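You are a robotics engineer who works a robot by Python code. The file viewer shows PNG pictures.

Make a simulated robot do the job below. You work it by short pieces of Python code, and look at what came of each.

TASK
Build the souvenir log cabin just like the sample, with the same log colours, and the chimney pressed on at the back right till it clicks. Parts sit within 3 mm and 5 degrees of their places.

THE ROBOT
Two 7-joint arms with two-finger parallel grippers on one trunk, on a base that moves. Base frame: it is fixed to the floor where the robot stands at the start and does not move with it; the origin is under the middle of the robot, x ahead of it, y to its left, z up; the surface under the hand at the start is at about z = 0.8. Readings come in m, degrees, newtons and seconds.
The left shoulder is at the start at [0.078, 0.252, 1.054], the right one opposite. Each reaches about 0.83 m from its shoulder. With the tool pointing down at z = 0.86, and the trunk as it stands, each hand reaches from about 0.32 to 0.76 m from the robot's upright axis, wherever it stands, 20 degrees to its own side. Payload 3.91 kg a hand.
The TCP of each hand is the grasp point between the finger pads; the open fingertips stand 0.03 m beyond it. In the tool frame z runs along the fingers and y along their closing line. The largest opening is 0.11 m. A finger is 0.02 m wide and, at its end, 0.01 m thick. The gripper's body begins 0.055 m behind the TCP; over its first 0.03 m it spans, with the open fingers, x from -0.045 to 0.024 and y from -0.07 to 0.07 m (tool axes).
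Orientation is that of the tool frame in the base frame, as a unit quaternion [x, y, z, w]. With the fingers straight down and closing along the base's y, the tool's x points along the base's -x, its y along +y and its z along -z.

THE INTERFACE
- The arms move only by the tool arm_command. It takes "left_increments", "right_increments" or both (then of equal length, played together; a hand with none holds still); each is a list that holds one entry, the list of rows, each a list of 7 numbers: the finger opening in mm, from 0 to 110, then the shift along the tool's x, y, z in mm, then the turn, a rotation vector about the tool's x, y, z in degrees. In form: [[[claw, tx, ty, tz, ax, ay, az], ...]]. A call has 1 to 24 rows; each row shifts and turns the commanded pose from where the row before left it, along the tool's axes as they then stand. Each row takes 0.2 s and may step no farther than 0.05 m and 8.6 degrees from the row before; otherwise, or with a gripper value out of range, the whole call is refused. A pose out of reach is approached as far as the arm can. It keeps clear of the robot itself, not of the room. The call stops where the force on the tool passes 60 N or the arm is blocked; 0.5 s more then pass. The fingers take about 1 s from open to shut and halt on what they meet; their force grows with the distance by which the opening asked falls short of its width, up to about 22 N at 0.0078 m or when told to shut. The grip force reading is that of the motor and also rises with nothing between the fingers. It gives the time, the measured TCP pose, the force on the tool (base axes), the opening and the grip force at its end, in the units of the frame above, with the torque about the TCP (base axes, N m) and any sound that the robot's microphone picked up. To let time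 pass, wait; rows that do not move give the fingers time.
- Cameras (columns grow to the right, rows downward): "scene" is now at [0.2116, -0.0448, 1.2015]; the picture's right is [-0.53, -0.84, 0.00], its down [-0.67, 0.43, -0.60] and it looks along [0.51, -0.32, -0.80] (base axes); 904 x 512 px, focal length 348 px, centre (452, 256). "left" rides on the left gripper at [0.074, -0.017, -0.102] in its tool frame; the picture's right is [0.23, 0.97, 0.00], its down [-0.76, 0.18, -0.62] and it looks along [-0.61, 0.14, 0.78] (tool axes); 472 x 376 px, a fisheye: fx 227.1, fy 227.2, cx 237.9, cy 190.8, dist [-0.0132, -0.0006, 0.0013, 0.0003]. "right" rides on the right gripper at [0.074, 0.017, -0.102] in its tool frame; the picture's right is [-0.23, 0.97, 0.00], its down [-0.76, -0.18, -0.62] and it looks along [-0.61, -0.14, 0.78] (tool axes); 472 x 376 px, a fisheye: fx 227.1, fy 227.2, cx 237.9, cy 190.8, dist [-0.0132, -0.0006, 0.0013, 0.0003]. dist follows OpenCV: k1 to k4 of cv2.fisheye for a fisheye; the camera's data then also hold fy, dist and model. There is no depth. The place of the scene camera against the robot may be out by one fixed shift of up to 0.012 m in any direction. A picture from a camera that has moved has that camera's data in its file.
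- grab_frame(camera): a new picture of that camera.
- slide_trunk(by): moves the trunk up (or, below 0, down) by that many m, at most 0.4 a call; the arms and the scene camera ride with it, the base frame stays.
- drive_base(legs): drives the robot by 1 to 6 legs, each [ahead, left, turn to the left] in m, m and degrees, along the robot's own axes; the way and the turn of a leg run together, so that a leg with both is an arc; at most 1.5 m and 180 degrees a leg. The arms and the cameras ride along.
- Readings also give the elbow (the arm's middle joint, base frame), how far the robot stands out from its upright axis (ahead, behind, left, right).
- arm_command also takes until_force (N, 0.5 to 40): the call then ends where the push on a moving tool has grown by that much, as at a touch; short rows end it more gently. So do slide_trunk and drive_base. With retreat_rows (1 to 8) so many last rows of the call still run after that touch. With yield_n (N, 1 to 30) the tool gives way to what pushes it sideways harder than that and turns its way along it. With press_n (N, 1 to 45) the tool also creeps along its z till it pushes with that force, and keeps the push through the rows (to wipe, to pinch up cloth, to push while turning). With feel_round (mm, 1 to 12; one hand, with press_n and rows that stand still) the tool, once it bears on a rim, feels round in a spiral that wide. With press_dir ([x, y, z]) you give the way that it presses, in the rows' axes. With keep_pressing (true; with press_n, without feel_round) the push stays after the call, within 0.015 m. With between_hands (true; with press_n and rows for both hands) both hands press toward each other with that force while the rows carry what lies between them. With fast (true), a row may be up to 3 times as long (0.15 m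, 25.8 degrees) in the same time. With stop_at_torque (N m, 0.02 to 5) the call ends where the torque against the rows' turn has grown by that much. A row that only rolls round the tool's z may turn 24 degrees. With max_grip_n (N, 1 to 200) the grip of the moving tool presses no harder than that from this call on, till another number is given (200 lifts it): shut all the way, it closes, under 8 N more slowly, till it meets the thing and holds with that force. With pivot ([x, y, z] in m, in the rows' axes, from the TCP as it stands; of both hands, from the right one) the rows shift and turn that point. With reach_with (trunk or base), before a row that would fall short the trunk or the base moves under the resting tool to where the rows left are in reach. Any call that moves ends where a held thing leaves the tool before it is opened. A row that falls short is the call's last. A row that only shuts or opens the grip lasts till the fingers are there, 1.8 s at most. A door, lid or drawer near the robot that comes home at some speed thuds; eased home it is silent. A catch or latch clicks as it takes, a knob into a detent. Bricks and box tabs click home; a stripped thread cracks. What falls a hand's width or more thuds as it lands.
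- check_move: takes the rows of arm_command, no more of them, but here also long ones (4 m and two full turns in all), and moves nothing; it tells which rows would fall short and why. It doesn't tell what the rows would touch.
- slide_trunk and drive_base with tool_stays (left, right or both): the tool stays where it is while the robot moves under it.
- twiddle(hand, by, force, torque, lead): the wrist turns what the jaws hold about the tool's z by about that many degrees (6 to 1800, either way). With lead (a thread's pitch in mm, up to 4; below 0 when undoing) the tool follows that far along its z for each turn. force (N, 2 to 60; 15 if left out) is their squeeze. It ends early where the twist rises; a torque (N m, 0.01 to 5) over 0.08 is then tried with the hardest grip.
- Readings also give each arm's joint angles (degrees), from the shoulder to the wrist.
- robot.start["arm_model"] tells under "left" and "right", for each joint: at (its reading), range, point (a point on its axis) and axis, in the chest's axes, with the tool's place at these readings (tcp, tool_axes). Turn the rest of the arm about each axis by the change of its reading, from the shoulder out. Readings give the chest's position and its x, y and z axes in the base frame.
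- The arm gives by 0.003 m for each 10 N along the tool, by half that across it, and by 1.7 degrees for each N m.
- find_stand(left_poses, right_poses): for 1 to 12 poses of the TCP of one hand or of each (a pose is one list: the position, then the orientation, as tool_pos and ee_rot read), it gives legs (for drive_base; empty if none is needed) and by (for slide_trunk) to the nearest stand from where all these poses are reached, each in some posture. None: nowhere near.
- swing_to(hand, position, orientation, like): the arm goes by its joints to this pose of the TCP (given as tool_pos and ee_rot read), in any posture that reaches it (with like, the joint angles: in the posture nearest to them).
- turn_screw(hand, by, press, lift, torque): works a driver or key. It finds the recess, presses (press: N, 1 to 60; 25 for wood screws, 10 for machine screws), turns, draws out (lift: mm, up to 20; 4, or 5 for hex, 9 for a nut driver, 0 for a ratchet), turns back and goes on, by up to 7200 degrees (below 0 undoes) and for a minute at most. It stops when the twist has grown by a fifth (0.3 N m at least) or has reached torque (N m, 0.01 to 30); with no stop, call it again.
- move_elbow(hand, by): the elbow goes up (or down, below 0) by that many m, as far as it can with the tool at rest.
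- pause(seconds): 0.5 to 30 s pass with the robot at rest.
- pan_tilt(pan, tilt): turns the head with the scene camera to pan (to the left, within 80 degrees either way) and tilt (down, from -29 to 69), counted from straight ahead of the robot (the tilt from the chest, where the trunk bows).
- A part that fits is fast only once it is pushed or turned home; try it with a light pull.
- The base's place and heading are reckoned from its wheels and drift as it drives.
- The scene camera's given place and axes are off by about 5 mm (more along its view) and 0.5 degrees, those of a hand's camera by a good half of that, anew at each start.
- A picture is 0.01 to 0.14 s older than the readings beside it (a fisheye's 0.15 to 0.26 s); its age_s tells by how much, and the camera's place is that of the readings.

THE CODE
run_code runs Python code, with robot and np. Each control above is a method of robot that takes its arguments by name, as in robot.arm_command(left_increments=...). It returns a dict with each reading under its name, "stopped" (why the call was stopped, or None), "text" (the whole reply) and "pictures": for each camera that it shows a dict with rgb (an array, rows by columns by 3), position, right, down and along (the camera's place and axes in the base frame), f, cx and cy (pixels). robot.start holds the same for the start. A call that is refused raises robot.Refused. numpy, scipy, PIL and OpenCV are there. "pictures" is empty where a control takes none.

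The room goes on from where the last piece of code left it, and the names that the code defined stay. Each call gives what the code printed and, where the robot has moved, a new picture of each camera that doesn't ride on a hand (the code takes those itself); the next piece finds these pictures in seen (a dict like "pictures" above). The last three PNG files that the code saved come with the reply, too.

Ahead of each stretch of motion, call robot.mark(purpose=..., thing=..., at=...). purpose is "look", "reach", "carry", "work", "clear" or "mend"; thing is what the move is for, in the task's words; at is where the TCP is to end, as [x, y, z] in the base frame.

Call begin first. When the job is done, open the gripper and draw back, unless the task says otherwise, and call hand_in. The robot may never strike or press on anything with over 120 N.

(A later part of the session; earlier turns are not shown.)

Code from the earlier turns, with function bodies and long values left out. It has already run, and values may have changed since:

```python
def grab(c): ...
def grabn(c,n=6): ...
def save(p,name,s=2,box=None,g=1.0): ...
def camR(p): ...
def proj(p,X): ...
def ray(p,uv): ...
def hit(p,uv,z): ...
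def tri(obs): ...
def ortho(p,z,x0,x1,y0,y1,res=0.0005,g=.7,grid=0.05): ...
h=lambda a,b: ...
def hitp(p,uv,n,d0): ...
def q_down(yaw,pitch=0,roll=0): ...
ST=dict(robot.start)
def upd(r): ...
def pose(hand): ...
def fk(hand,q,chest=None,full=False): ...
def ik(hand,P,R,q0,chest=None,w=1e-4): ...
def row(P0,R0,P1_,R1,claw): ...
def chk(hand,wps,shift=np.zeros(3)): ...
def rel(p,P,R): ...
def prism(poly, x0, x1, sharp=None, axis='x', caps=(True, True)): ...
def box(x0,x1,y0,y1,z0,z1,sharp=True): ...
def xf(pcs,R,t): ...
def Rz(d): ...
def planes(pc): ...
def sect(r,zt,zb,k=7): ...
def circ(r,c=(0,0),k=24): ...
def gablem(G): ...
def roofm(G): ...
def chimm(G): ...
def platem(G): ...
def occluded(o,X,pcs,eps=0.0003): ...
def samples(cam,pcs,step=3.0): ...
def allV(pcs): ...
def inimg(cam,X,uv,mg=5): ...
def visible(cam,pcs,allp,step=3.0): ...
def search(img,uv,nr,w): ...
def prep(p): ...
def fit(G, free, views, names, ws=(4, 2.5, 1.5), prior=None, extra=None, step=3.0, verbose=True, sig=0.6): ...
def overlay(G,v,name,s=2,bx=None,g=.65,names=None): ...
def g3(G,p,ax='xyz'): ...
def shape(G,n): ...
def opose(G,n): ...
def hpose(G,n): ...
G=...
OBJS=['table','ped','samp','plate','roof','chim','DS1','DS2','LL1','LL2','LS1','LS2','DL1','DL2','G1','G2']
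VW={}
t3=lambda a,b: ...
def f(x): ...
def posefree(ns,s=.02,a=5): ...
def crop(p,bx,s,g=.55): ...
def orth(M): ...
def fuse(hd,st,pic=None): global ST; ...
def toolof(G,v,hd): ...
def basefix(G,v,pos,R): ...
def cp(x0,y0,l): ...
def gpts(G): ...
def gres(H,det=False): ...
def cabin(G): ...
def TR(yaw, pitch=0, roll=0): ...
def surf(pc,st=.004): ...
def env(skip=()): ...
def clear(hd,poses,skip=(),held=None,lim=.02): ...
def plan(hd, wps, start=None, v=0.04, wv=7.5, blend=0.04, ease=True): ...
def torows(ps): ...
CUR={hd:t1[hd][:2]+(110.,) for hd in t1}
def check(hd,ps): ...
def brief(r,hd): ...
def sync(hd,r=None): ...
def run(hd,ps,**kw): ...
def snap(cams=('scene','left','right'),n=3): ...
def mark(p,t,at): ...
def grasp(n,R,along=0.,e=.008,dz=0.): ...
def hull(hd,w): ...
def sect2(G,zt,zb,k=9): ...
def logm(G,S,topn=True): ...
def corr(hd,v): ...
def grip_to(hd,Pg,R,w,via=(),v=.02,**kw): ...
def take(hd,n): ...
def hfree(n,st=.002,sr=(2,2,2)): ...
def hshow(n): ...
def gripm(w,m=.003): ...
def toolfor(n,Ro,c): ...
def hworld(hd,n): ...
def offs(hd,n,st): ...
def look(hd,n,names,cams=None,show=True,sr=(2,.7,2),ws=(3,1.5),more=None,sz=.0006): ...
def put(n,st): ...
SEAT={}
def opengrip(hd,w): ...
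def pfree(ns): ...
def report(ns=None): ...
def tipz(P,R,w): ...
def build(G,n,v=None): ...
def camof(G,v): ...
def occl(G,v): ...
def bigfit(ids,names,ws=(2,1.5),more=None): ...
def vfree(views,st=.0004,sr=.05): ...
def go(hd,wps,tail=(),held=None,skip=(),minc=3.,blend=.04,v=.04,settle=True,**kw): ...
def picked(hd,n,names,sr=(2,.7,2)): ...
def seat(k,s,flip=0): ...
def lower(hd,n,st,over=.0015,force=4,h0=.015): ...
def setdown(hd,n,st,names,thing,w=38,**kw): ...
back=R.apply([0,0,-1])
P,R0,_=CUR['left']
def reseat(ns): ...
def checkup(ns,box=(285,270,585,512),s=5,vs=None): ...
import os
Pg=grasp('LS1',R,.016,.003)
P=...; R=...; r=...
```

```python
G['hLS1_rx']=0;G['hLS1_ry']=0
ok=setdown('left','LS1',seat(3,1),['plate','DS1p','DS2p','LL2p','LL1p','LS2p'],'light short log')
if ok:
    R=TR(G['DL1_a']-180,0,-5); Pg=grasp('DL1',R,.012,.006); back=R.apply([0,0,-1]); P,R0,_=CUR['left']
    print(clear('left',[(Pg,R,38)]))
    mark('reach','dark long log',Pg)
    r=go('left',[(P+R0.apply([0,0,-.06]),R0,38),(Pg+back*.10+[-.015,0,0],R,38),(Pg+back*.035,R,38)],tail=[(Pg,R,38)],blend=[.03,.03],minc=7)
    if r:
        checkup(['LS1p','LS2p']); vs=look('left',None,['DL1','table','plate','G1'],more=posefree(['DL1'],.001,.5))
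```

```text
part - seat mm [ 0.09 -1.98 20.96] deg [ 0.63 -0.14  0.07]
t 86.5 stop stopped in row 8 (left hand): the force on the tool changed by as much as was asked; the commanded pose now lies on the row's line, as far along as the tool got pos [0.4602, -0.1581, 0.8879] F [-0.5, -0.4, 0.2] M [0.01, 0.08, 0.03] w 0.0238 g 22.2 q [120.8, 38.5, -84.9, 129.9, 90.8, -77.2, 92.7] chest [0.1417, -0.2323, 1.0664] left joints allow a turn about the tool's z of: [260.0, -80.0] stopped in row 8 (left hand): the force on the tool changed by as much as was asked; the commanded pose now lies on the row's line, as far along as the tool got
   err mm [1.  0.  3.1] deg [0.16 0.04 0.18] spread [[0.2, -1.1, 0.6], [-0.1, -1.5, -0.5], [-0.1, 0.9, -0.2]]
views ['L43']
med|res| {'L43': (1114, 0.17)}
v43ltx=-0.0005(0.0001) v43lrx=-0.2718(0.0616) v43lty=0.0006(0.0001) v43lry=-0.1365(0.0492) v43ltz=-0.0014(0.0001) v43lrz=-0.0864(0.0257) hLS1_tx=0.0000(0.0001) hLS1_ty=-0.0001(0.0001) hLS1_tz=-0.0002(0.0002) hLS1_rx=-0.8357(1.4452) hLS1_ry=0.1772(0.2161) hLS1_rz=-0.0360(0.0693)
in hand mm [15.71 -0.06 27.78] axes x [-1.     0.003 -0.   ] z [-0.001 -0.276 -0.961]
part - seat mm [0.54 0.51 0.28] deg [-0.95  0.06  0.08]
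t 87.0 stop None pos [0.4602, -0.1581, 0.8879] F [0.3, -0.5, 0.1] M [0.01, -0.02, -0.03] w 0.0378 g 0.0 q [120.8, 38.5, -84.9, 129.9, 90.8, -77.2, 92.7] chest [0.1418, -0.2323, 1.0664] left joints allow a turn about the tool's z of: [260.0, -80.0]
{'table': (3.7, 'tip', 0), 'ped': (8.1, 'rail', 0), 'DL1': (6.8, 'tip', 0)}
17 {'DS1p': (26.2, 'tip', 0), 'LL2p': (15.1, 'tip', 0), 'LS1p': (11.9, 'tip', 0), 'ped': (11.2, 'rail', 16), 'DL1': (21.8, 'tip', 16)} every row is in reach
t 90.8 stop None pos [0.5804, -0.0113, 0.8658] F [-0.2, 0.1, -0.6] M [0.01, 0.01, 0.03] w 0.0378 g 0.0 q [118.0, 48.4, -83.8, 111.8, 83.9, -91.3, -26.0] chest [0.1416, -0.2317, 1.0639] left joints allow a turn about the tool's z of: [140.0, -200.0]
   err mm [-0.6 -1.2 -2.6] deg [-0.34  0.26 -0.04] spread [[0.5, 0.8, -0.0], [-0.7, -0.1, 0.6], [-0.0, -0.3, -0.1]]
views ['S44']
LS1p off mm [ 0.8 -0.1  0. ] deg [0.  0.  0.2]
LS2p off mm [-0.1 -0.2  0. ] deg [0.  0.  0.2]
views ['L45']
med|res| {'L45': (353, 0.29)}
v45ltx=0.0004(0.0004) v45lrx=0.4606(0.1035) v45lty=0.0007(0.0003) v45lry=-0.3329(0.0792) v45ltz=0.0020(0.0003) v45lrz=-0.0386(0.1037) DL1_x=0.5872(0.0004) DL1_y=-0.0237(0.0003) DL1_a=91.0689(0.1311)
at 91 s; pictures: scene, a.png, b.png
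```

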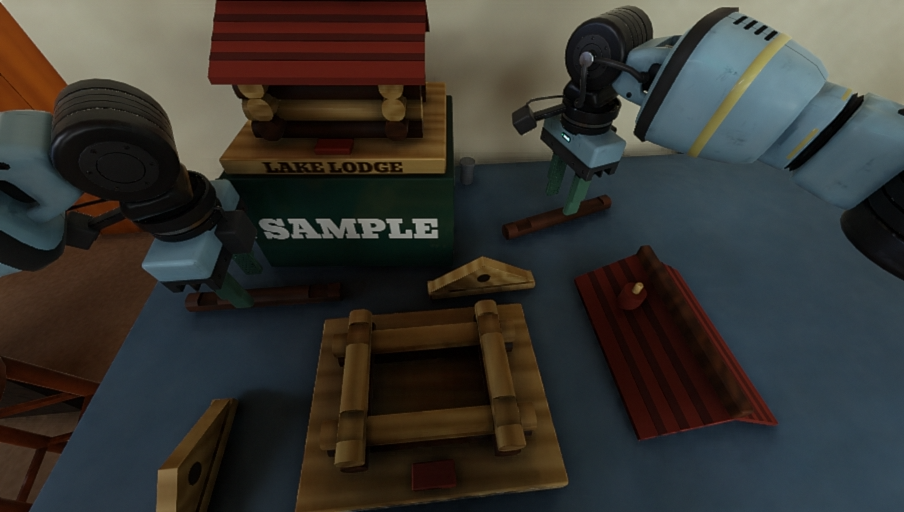

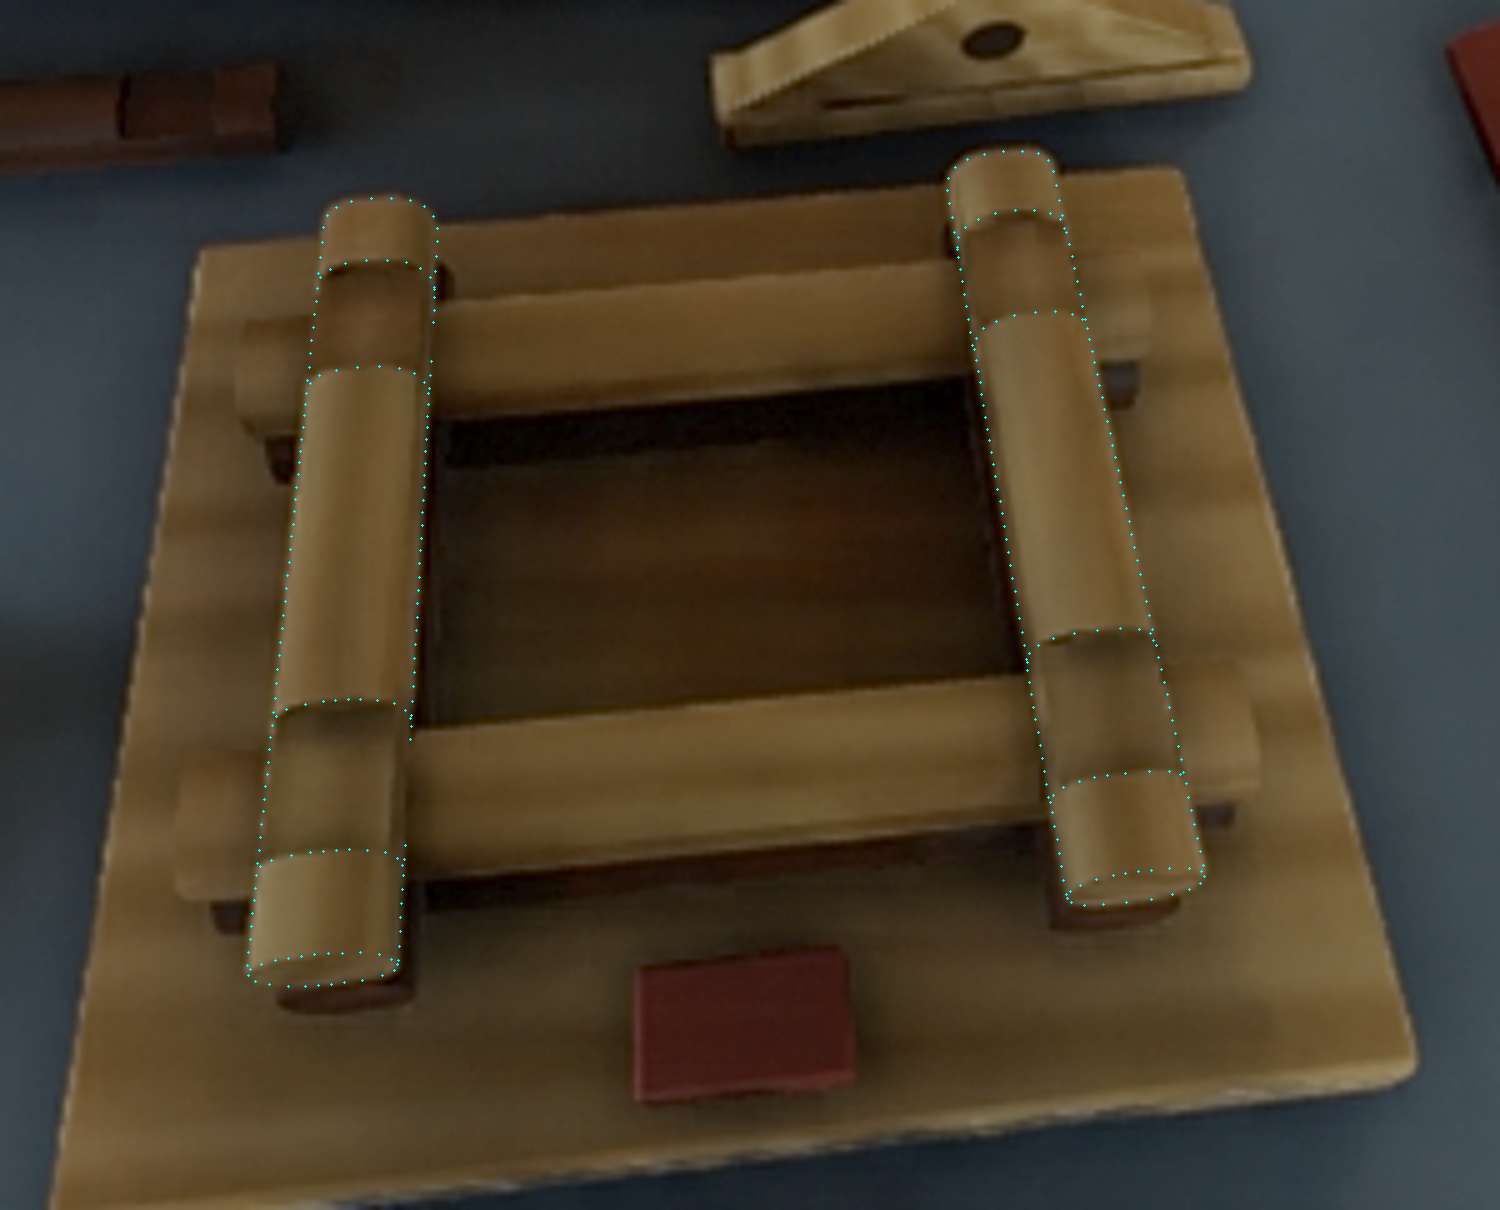

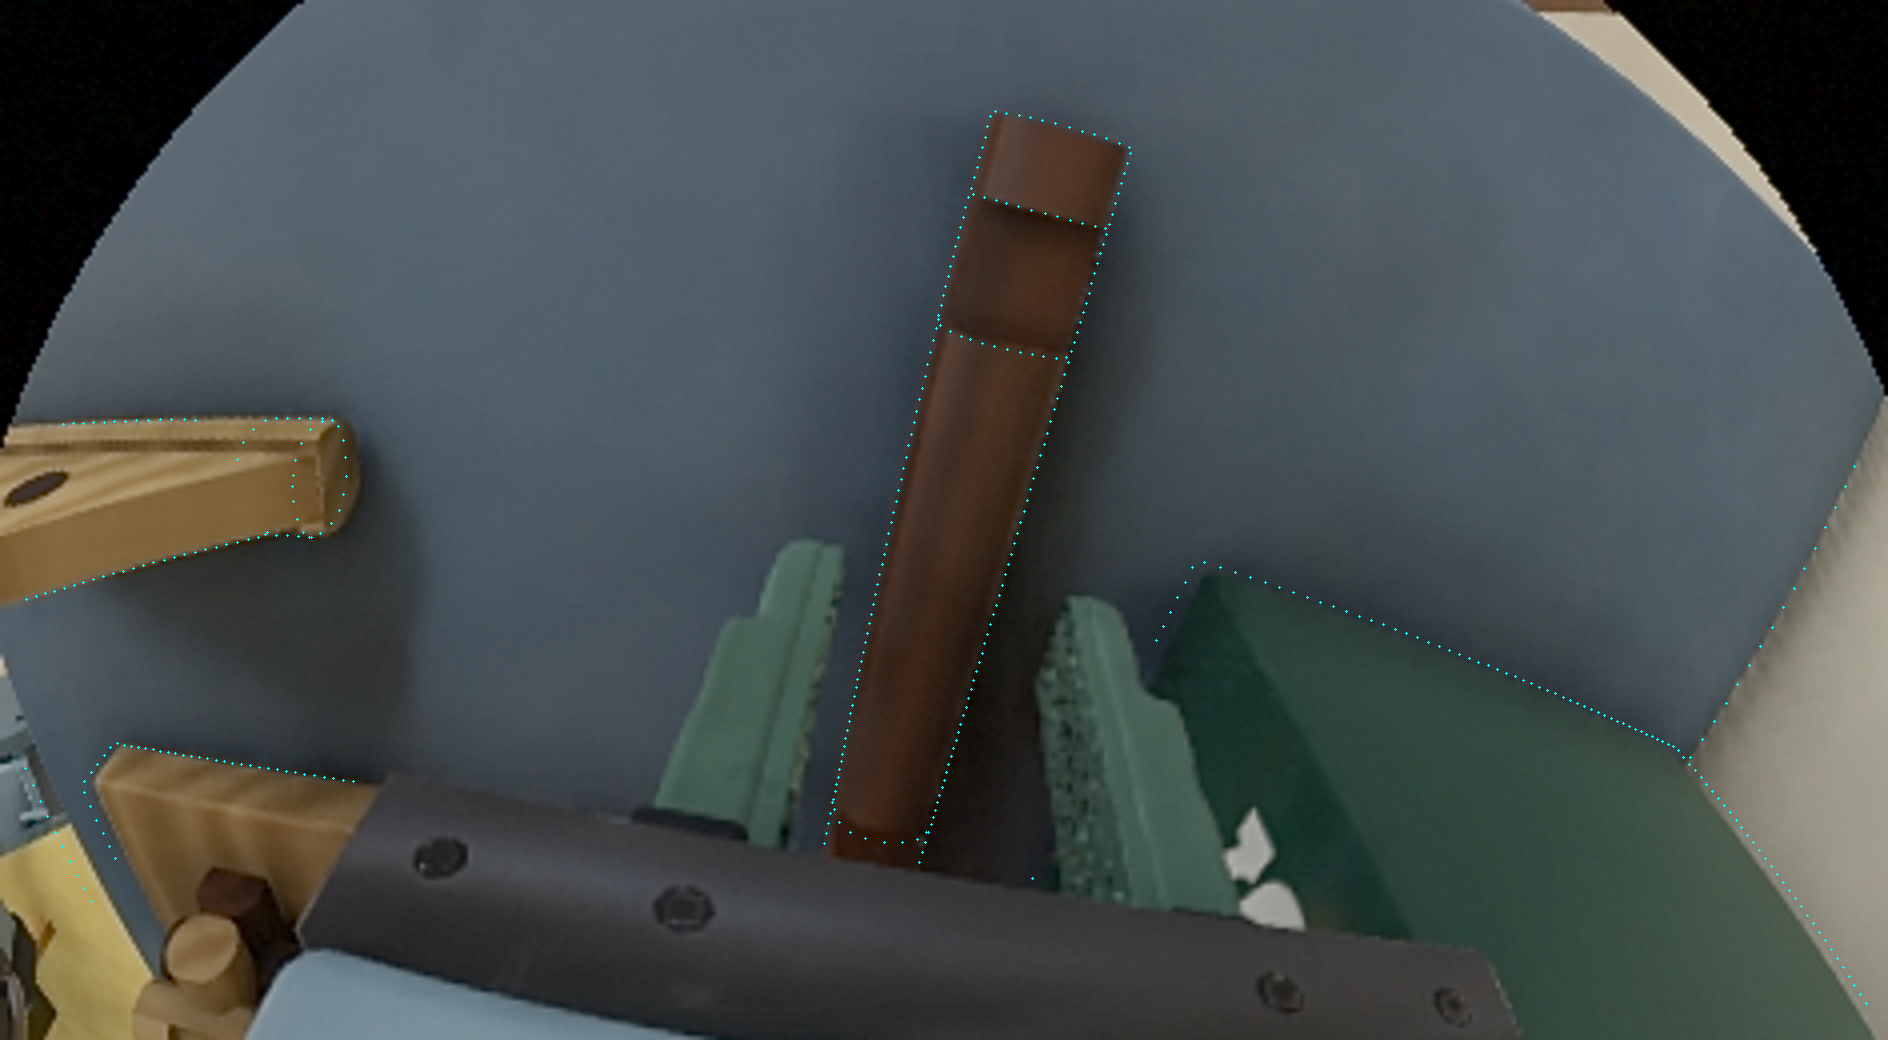

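```python
G.update(DL1_x=.5871,DL1_y=-.0219,DL1_a=91.15)
v=VW['L45']; fr=vfree([v],.003,.5)
for k in fr: G[k]=0.
fit(G,fr,[v],['DL1','table','plate','G1','DS1p','LL1p'],ws=(6,4,2,1.5),step=2)
overlay(G,v,'b.png',4,(0,0,472,260),names=[o for o in OBJS if o!='samp']);
```

```text
med|res| {'L45': (361, 0.2)}
v45ltx=0.0003(0.0001) v45lrx=0.9207(0.1614) v45lty=0.0022(0.0002) v45lry=0.2273(0.0686) v45ltz=0.0052(0.0002) v45lrz=-0.0075(0.0366)
at 91 s; pictures: b.png
```

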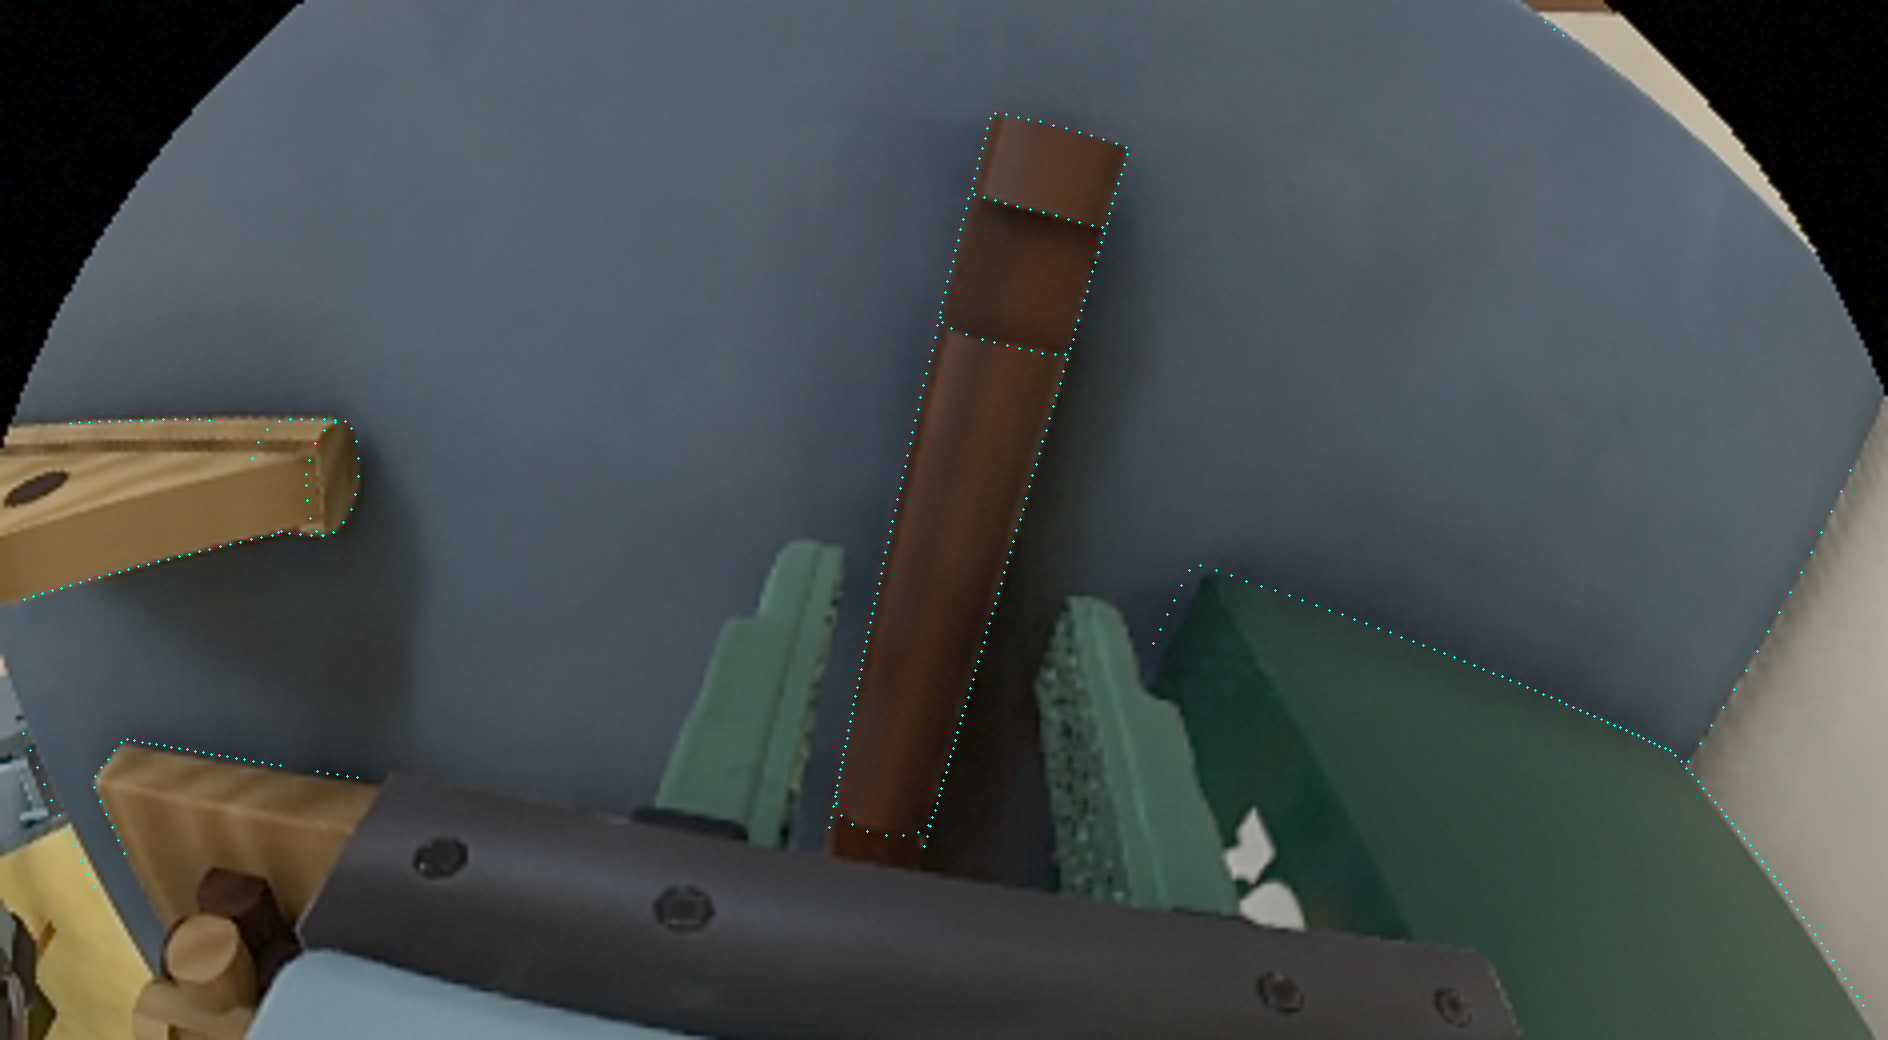

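```python
def go(hd,wps,tail=(),held=None,skip=(),minc=3.,blend=.04,v=.04,settle=True,**kw):
    ps=plan(hd,wps,blend=blend,v=v); wd=ST[hd+'_gripper_width']*1000
    cl=clear(hd,[(p,r,max(c,wd) if held else c) for p,r,c in ps[1:]],skip=skip,held=held,lim=.03); ck=check(hd,ps+list(tail)); print(len(ps)-1,cl,ck)
    if not ck.startswith('every row') or any(c[0]<minc for c in cl.values()): print('NOT RUN'); return None
    return run(hd,ps+([ps[-1]]*3 if settle else []),**kw)
upd(robot.pause(seconds=.5)); sync('left')
vs=look('left',None,['DL1','table','plate','G1'],show=False)
R=TR(G['DL1_a']-180,0,-5); Pg=grasp('DL1',R,.012,.006)
if np.abs(g3(G,'v'+vs[0]['stop']+'lt')).max()<.002:
  r=grip_to('left',Pg,R,38); vs=picked('left','DL1',['DL1','G1','table'],sr=(4,.7,2))
  if .021<ST['left_gripper_width']<.026 and not r['stopped']:
    st=seat(4,1,90); Pt,Rt=toolfor('DL1',*st); P,R,_=CUR['left']
    mark('carry','dark long log',Pt)
    r=go('left',[(P+[-.015,0,.12],R,0),(Pt+[0,0,.06],Rt,0),(Pt+[0,0,.02],Rt,0)],tail=[(Pt,Rt,0)],held='hDL1',blend=[.06,.03])
    if r:
        vs=look('left','DL1',['plate']+list(SEAT),sr=(4,.7,2)); offs('left','DL1',st)
```

```text
views ['L46']
med|res| {'L46': (352, 0.19)}
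v46ltx=0.0017(0.0001) v46lrx=0.2601(0.1154) v46lty=0.0025(0.0001) v46lry=0.0511(0.0648) v46ltz=0.0007(0.0002) v46lrz=-0.0260(0.0370)
at 91 s; pictures: scene
```

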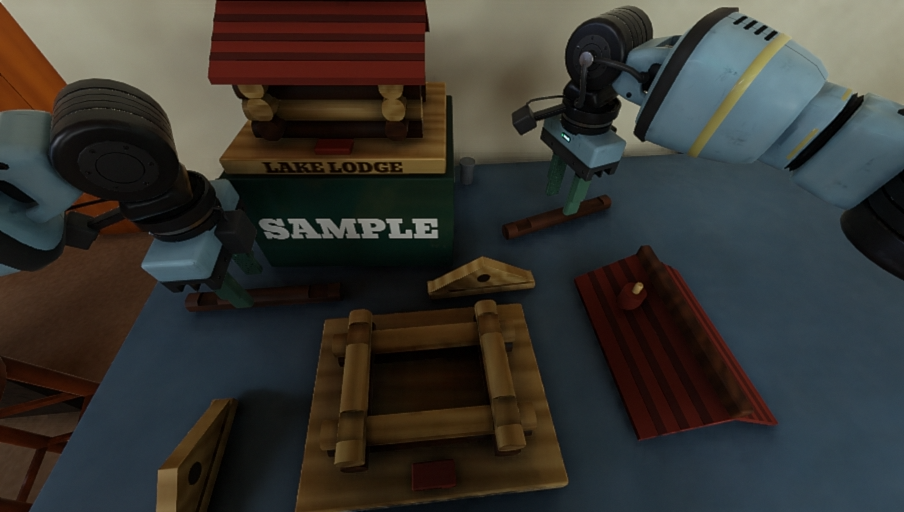

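```python
r=grip_to('left',Pg,R,38); vs=picked('left','DL1',['DL1','G1','table'],sr=(4,.7,2))
if .021<ST['left_gripper_width']<.026 and not r['stopped']:
    st=seat(4,1,90); Pt,Rt=toolfor('DL1',*st); P,R,_=CUR['left']
    mark('carry','dark long log',Pt)
    r=go('left',[(P+[-.015,0,.12],R,0),(Pt+[0,0,.06],Rt,0),(Pt+[0,0,.02],Rt,0)],tail=[(Pt,Rt,0)],held='hDL1',blend=[.06,.03])
    if r:
        vs=look('left','DL1',['plate']+list(SEAT),sr=(4,.7,2)); offs('left','DL1',st)
```

```text
t 92.8 stop None pos [0.5848, -0.0124, 0.8346] F [0.2, 0.5, 0.0] M [0.06, 0.0, -0.04] w 0.0233 g 22.1 q [115.6, 48.0, -86.6, 111.2, 80.2, -87.6, -25.7] chest [0.1414, -0.2318, 1.0644] left joints allow a turn about the tool's z of: [140.0, -200.0]
   err mm [-1.  -3.   0.7] deg [-0.03 -0.23 -0.02] spread [[0.5, 1.2, -0.9], [1.1, 0.6, 0.9], [-0.5, -0.7, 0.2]]
views ['L47']
med|res| {'L47': (174, 0.16)}
hDL1_tx=-0.0010(0.0001) hDL1_ty=0.0003(0.0002) hDL1_tz=0.0001(0.0005) hDL1_rx=-3.4921(2.3240) hDL1_ry=0.2081(0.4037) hDL1_rz=0.1194(0.1473)
in hand mm [-12.06   0.34  24.99] axes x [ 1.    -0.006  0.005] z [ 0.005  0.032 -0.999]
11 {'table': (17.1, 'held', 0), 'ped': (10.9, 'rail', 0), 'LS1p': (11.0, 'held', 10), 'LS2p': (11.0, 'held', 10), 'LL2p': (20.3, 'held', 10)} every row is in reach
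t 95.7 stop None pos [0.4878, -0.2227, 0.9176] F [-0.3, -0.1, -0.8] M [0.02, 0.0, 0.0] w 0.0233 g 22.4 q [125.4, 16.0, -83.7, 111.9, 93.4, -95.8, 7.3] chest [0.1405, -0.233, 1.0667] left joints allow a turn about the tool's z of: [170.0, -160.0]
   err mm [-1.9 -1.3  0. ] deg [-0.3   0.01  0.18] spread [[-0.2, -0.5, 0.3], [0.7, 0.6, 0.3], [-0.1, 0.1, -0.2]]
views ['L48']
med|res| {'L48': (996, 0.19)}
v48ltx=0.0021(0.0001) v48lrx=0.2698(0.0646) v48lty=0.0023(0.0001) v48lry=-0.0284(0.0583) v48ltz=-0.0002(0.0001) v48lrz=0.0613(0.0335) hDL1_tx=-0.0009(0.0001) hDL1_ty=-0.0003(0.0002) hDL1_tz=-0.0002(0.0005) hDL1_rx=2.0603(2.0270) hDL1_ry=-0.1853(0.4229) hDL1_rz=0.0691(0.1671)
in hand mm [-12.03  -0.24  24.69] axes x [ 1.    -0.004 -0.002] z [-0.001  0.128 -0.992]
part - seat mm [-0.33  1.03 20.16] deg [0.22 5.54 0.18]
at 96 s; pictures: scene, b.png
```

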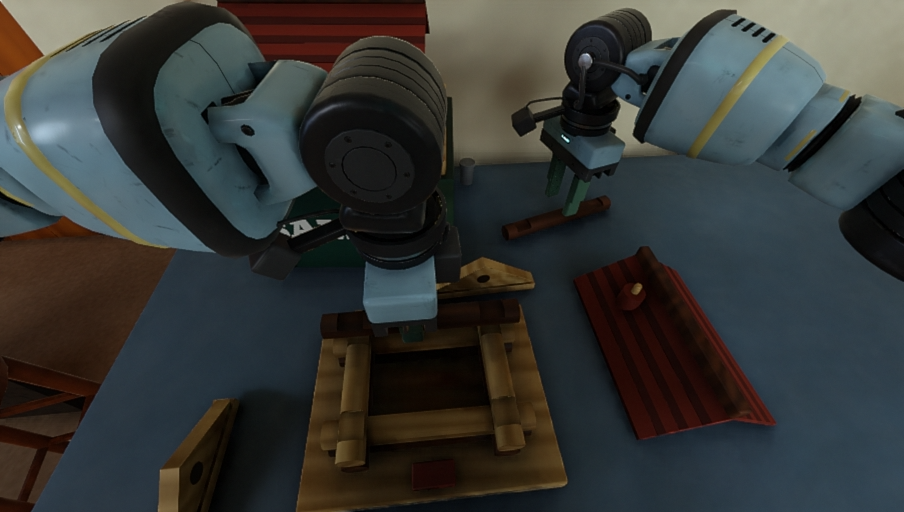

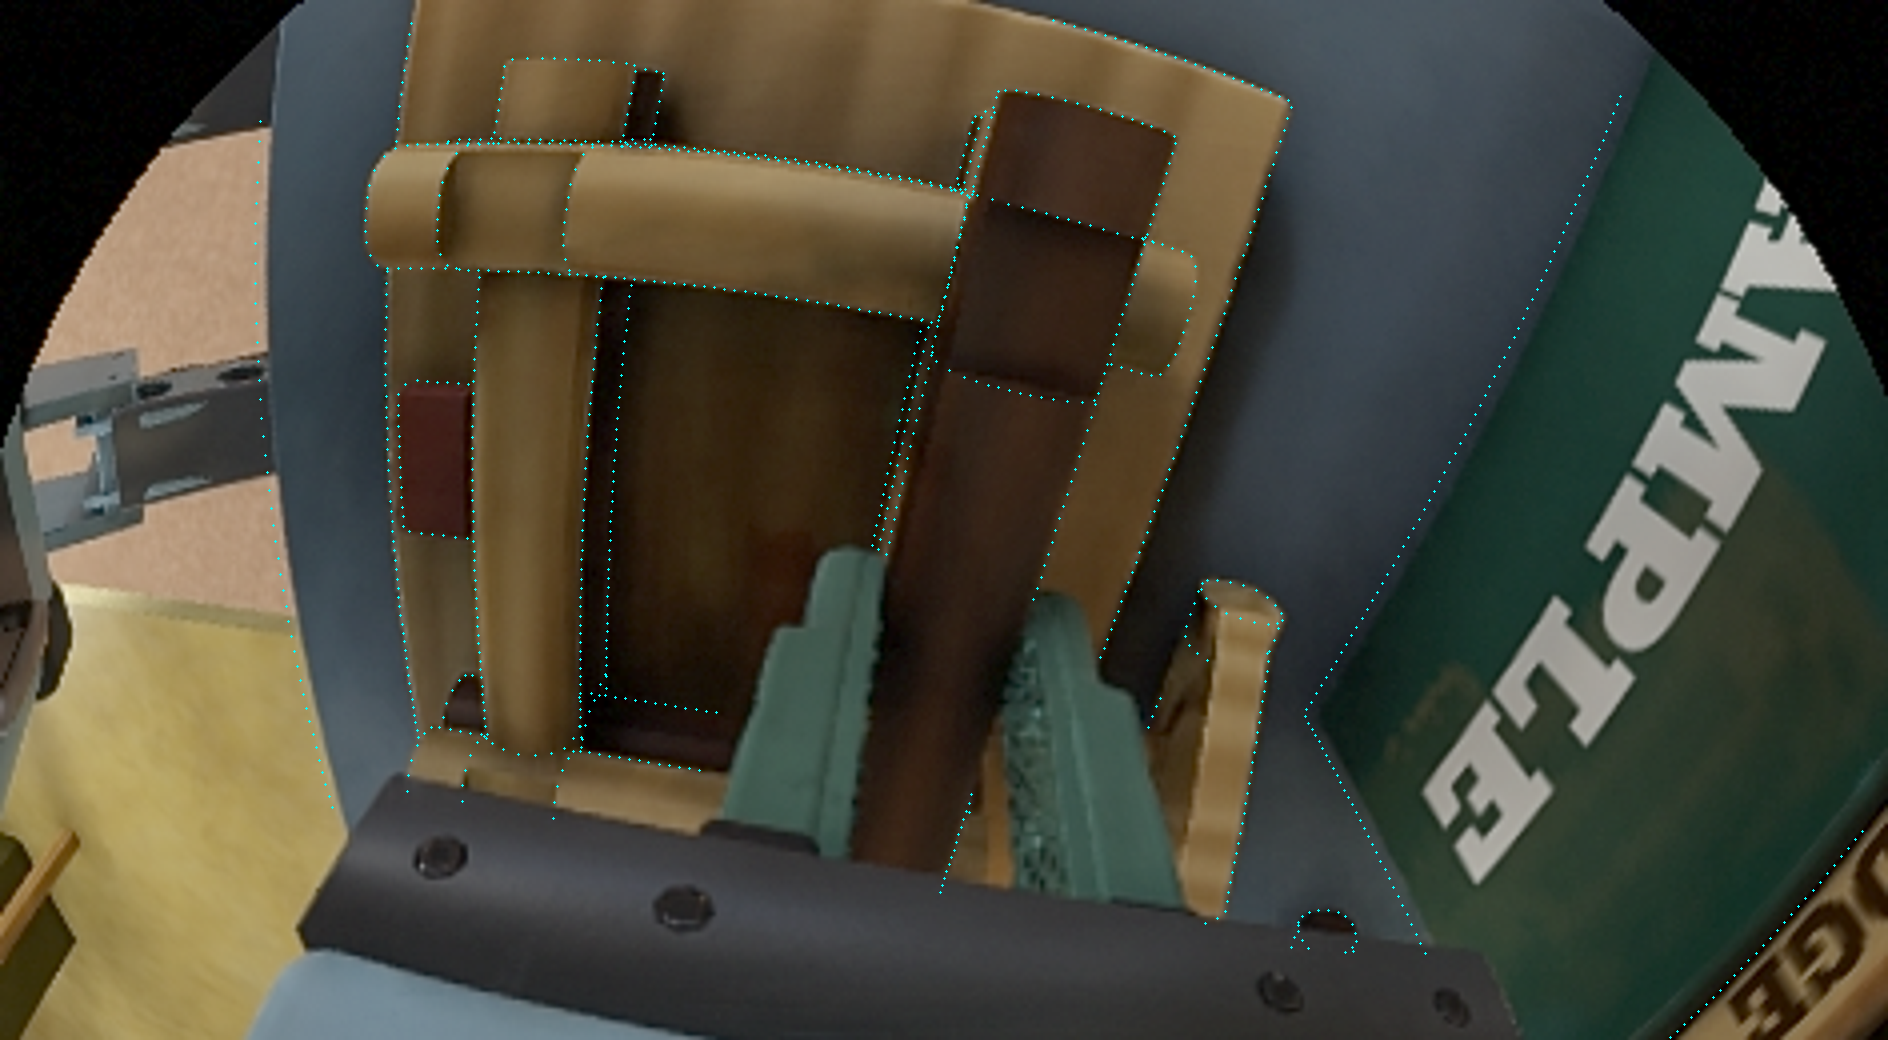

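```python
G['hDL1_rx']=0;G['hDL1_ry']=0
fit(G,{'hDL1_tx':.002,'hDL1_ty':.002,'hDL1_rz':1},vs,['hDL1'],ws=(2,1.5),step=2)
ok=setdown('left','DL1',seat(4,1,90),['plate']+list(SEAT),'dark long log',h0=.017)
P,R0,_=CUR['left']
for pitch in(-10,-14,-18):
    R=TR(G['G1_a'],pitch); Pg=grasp('G1',R,0,.010,.029); back=R.apply([0,0,-1])
    ps=plan('left',[(P+[0,0,.06],R0,38),(Pg+back*.085,R,38),(Pg+back*.05,R,38)],blend=.03)
    print(pitch,Pg,clear('left',[(Pg,R,38),(Pg,R,17)]),check('left',ps+[(Pg,R,38)]))
```

```text
med|res| {'L48': (173, 0.28)}
hDL1_tx=-0.0010(0.0001) hDL1_ty=-0.0002(0.0001) hDL1_rz=-0.0033(0.0985)
part - seat mm [-0.26  1.01 20.16] deg [0.09 3.48 0.11]
t 97.7 stop None pos [0.4882, -0.2237, 0.8969] F [-0.1, -0.7, 1.5] M [0.09, -0.04, 0.03] w 0.0233 g 22.0 q [124.1, 16.0, -86.0, 114.2, 88.2, -94.1, 8.8] chest [0.1403, -0.233, 1.0667] left joints allow a turn about the tool's z of: [180.0, -160.0]
   err mm [-1.6 -2.8  2.4] deg [-0.23  0.36 -0.44] spread [[0.2, -0.3, -0.5], [1.7, 1.0, -0.8], [-0.5, -0.1, 0.4]]
views ['L49']
med|res| {'L49': (1012, 0.2)}
v49ltx=0.0024(0.0001) v49lrx=0.1318(0.0661) v49lty=0.0026(0.0001) v49lry=-0.0643(0.0513) v49ltz=-0.0003(0.0001) v49lrz=0.0944(0.0343) hDL1_tx=-0.0010(0.0001) hDL1_ty=-0.0001(0.0002) hDL1_tz=0.0000(0.0005) hDL1_rx=-1.1231(1.3308) hDL1_ry=0.0837(0.4049) hDL1_rz=-0.0140(0.1454)
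in hand mm [-12.06  -0.05  24.91] axes x [ 1.    -0.003  0.003] z [ 0.003  0.073 -0.997]
part - seat mm [ 0.72 -0.25  0.48] deg [-0.15 -0.83 -0.36]
t 98.2 stop None pos [0.4856, -0.2248, 0.8958] F [-0.4, -0.1, 0.1] M [0.01, 0.0, 0.01] w 0.0383 g 0.0 q [124.0, 16.0, -86.1, 114.3, 88.1, -94.1, 8.8] chest [0.1404, -0.2329, 1.0667] left joints allow a turn about the tool's z of: [180.0, -160.0]
-10 [ 0.3824 -0.0147  0.8578] {'G1': (0.3, 'tip', 1)} every row is in reach
-14 [ 0.3838 -0.0146  0.8575] {'G1': (0.3, 'tip', 1)} every row is in reach
-18 [ 0.3852 -0.0146  0.8571] {'G1': (0.3, 'tip', 1)} every row is in reach
at 98 s; pictures: scene
```

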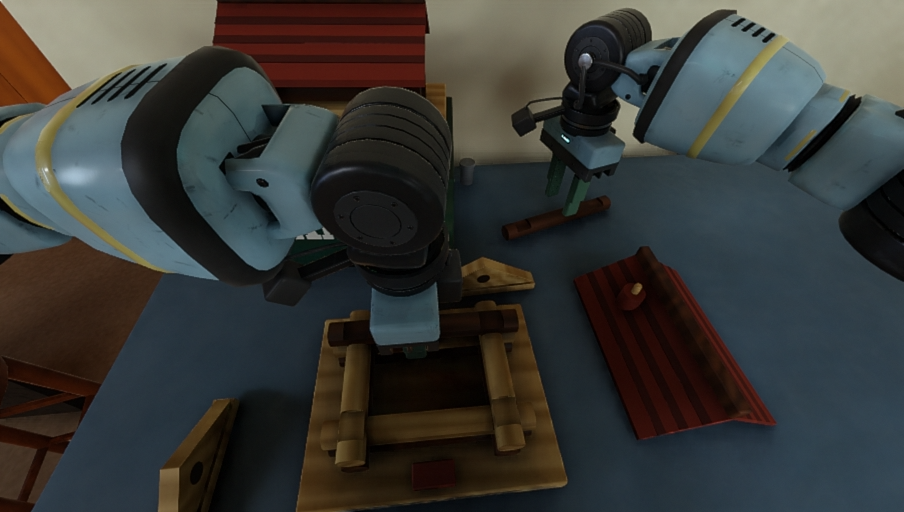

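```python
RG1=TR(G['G1_a'],-16); Pg=grasp('G1',RG1,0,.010,.029); back=RG1.apply([0,0,-1]); P,R0,_=CUR['left']
mark('reach','gable',Pg)
r=go('left',[(P+[0,0,.06],R0,38),(Pg+back*.09,RG1,38),(Pg+back*.05,RG1,38)],tail=[(Pg,RG1,38)],blend=.03,settle=False)
if r:
  checkup(['DL1p','LS1p','LS2p'])
  sync('right'); vs=look('right',None,['DL2','table','roof','G2','chim'],show=False)
  R=TR(G['DL2_a']-180); Pg=grasp('DL2',R,.008,.007)
  mark('reach','dark long log',Pg)
  r=grip_to('right',Pg,R,38,via=[(Pg+[0,0,.028],R,38)]); vs=picked('right','DL2',['DL2','table','roof','G2'])
  if .021<ST['right_gripper_width']<.026 and not r['stopped']:
    G['hDL2_rx']=0
    st=seat(4,-1,90); Pt,Rt=toolfor('DL2',*st); P,R,_=CUR['right']
    mark('carry','dark long log',Pt)
    r=go('right',[(P+[-.01,0,.11],R,0),([.53,-.42,.95],Rt,0),(Pt+[0,0,.055],Rt,0),(Pt+[0,0,.02],Rt,0)],tail=[(Pt,Rt,0)],held='hDL2',blend=[.05,.07,.025])
    if r:
        vs=look('right','DL2',['plate']+list(SEAT)); offs('right','DL2',st)
```

```text
16 {'LL2p': (26.9, 'tip', 0), 'DL1p': (9.5, 'tip', 0), 'G1': (17.1, 'tip', 15)} every row is in reach
t 101.8 stop None pos [0.3982, -0.0147, 0.9055] F [-0.3, 0.3, -0.3] M [0.0, -0.02, 0.0] w 0.0383 g 0.1 q [127.5, 57.3, -88.2, 136.2, 111.7, -94.5, 81.6] chest [0.1423, -0.2319, 1.066] left joints allow a turn about the tool's z of: [260.0, -90.0]
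   err mm [-0.9  0.2 -0.3] deg [-0.14 -0.21  0.43] spread [[1.3, 1.1, 0.3], [0.8, -0.6, 0.5], [-0.8, -0.4, -0.2]]
views ['S50']
DL1p off mm [ 0.6 -0.3  0. ] deg [ 0.   0.  -0.4]
LS1p off mm [ 0.9 -0.1  0. ] deg [0.  0.  0.3]
LS2p off mm [-0.1 -0.2  0. ] deg [0.  0.  0.3]
views ['R51']
med|res| {'R51': (560, 0.26)}
v51rtx=0.0024(0.0001) v51rrx=0.1112(0.0601) v51rty=0.0016(0.0001) v51rry=0.0563(0.0484) v51rtz=0.0002(0.0001) v51rrz=-0.0519(0.0324)
t 103.4 stop None pos [0.7116, -0.4491, 0.8311] F [-0.4, -0.3, 0.5] M [-0.03, -0.02, 0.03] w 0.0231 g 22.2 q [115.7, 30.6, -83.9, 71.7, -96.8, 90.5, -67.6] chest [0.1423, -0.2321, 1.066] right joints allow a turn about the tool's z of: [240.0, -100.0]
   err mm [-2.5 -1.4 -0.7] deg [-0.24 -0.29  0.09] spread [[0.4, -0.2, -0.0], [-0.3, 0.2, -0.3], [-0.1, 0.0, 0.1]]
views ['R52']
med|res| {'R52': (210, 0.14)}
hDL2_tx=0.0000(0.0001) hDL2_ty=0.0001(0.0001) hDL2_tz=-0.0002(0.0005) hDL2_rx=0.0793(1.6734) hDL2_ry=-0.2429(0.3832) hDL2_rz=-0.0263(0.1114)
in hand mm [-8.86 -0.08 22.53] axes x [ 1.     0.002 -0.011] z [-0.011  0.005 -1.   ]
16 {'table': (16.5, 'held', 0), 'LS1p': (10.7, 'held', 15), 'LS2p': (11.0, 'held', 15), 'LL1p': (20.3, 'held', 15)} every row is in reach
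t 107.3 stop None pos [0.3983, -0.228, 0.9178] F [0.1, 0.3, -1.5] M [0.0, -0.02, -0.04] w 0.0232 g 21.8 q [126.4, 11.7, -82.6, 123.6, -82.0, 95.1, 21.2] chest [0.1419, -0.2324, 1.0642] right joints allow a turn about the tool's z of: [150.0, -190.0]
   err mm [-1.6 -2.4  3.3] deg [ 0.08  0.5  -0.15] spread [[0.7, -0.3, -0.1], [-0.3, 1.5, -0.2], [-0.2, -0.2, 0.1]]
views ['R53']
med|res| {'R53': (1123, 0.2)}
v53rtx=0.0018(0.0001) v53rrx=0.0692(0.0632) v53rty=0.0019(0.0001) v53rry=-0.1631(0.0503) v53rtz=-0.0012(0.0001) v53rrz=0.0113(0.0340) hDL2_tx=0.0001(0.0001) hDL2_ty=-0.0001(0.0001) hDL2_tz=0.0004(0.0005) hDL2_rx=1.6169(1.6295) hDL2_ry=0.0014(0.3961) hDL2_rz=-0.0384(0.1020)
in hand mm [-8.78 -0.25 23.05] axes x [ 1.     0.003 -0.006] z [-0.007  0.032 -0.999]
part - seat mm [-0.15 -0.41 21.6 ] deg [-0.13  1.94 -0.15]
at 107 s; pictures: scene, a.png, b.png
```

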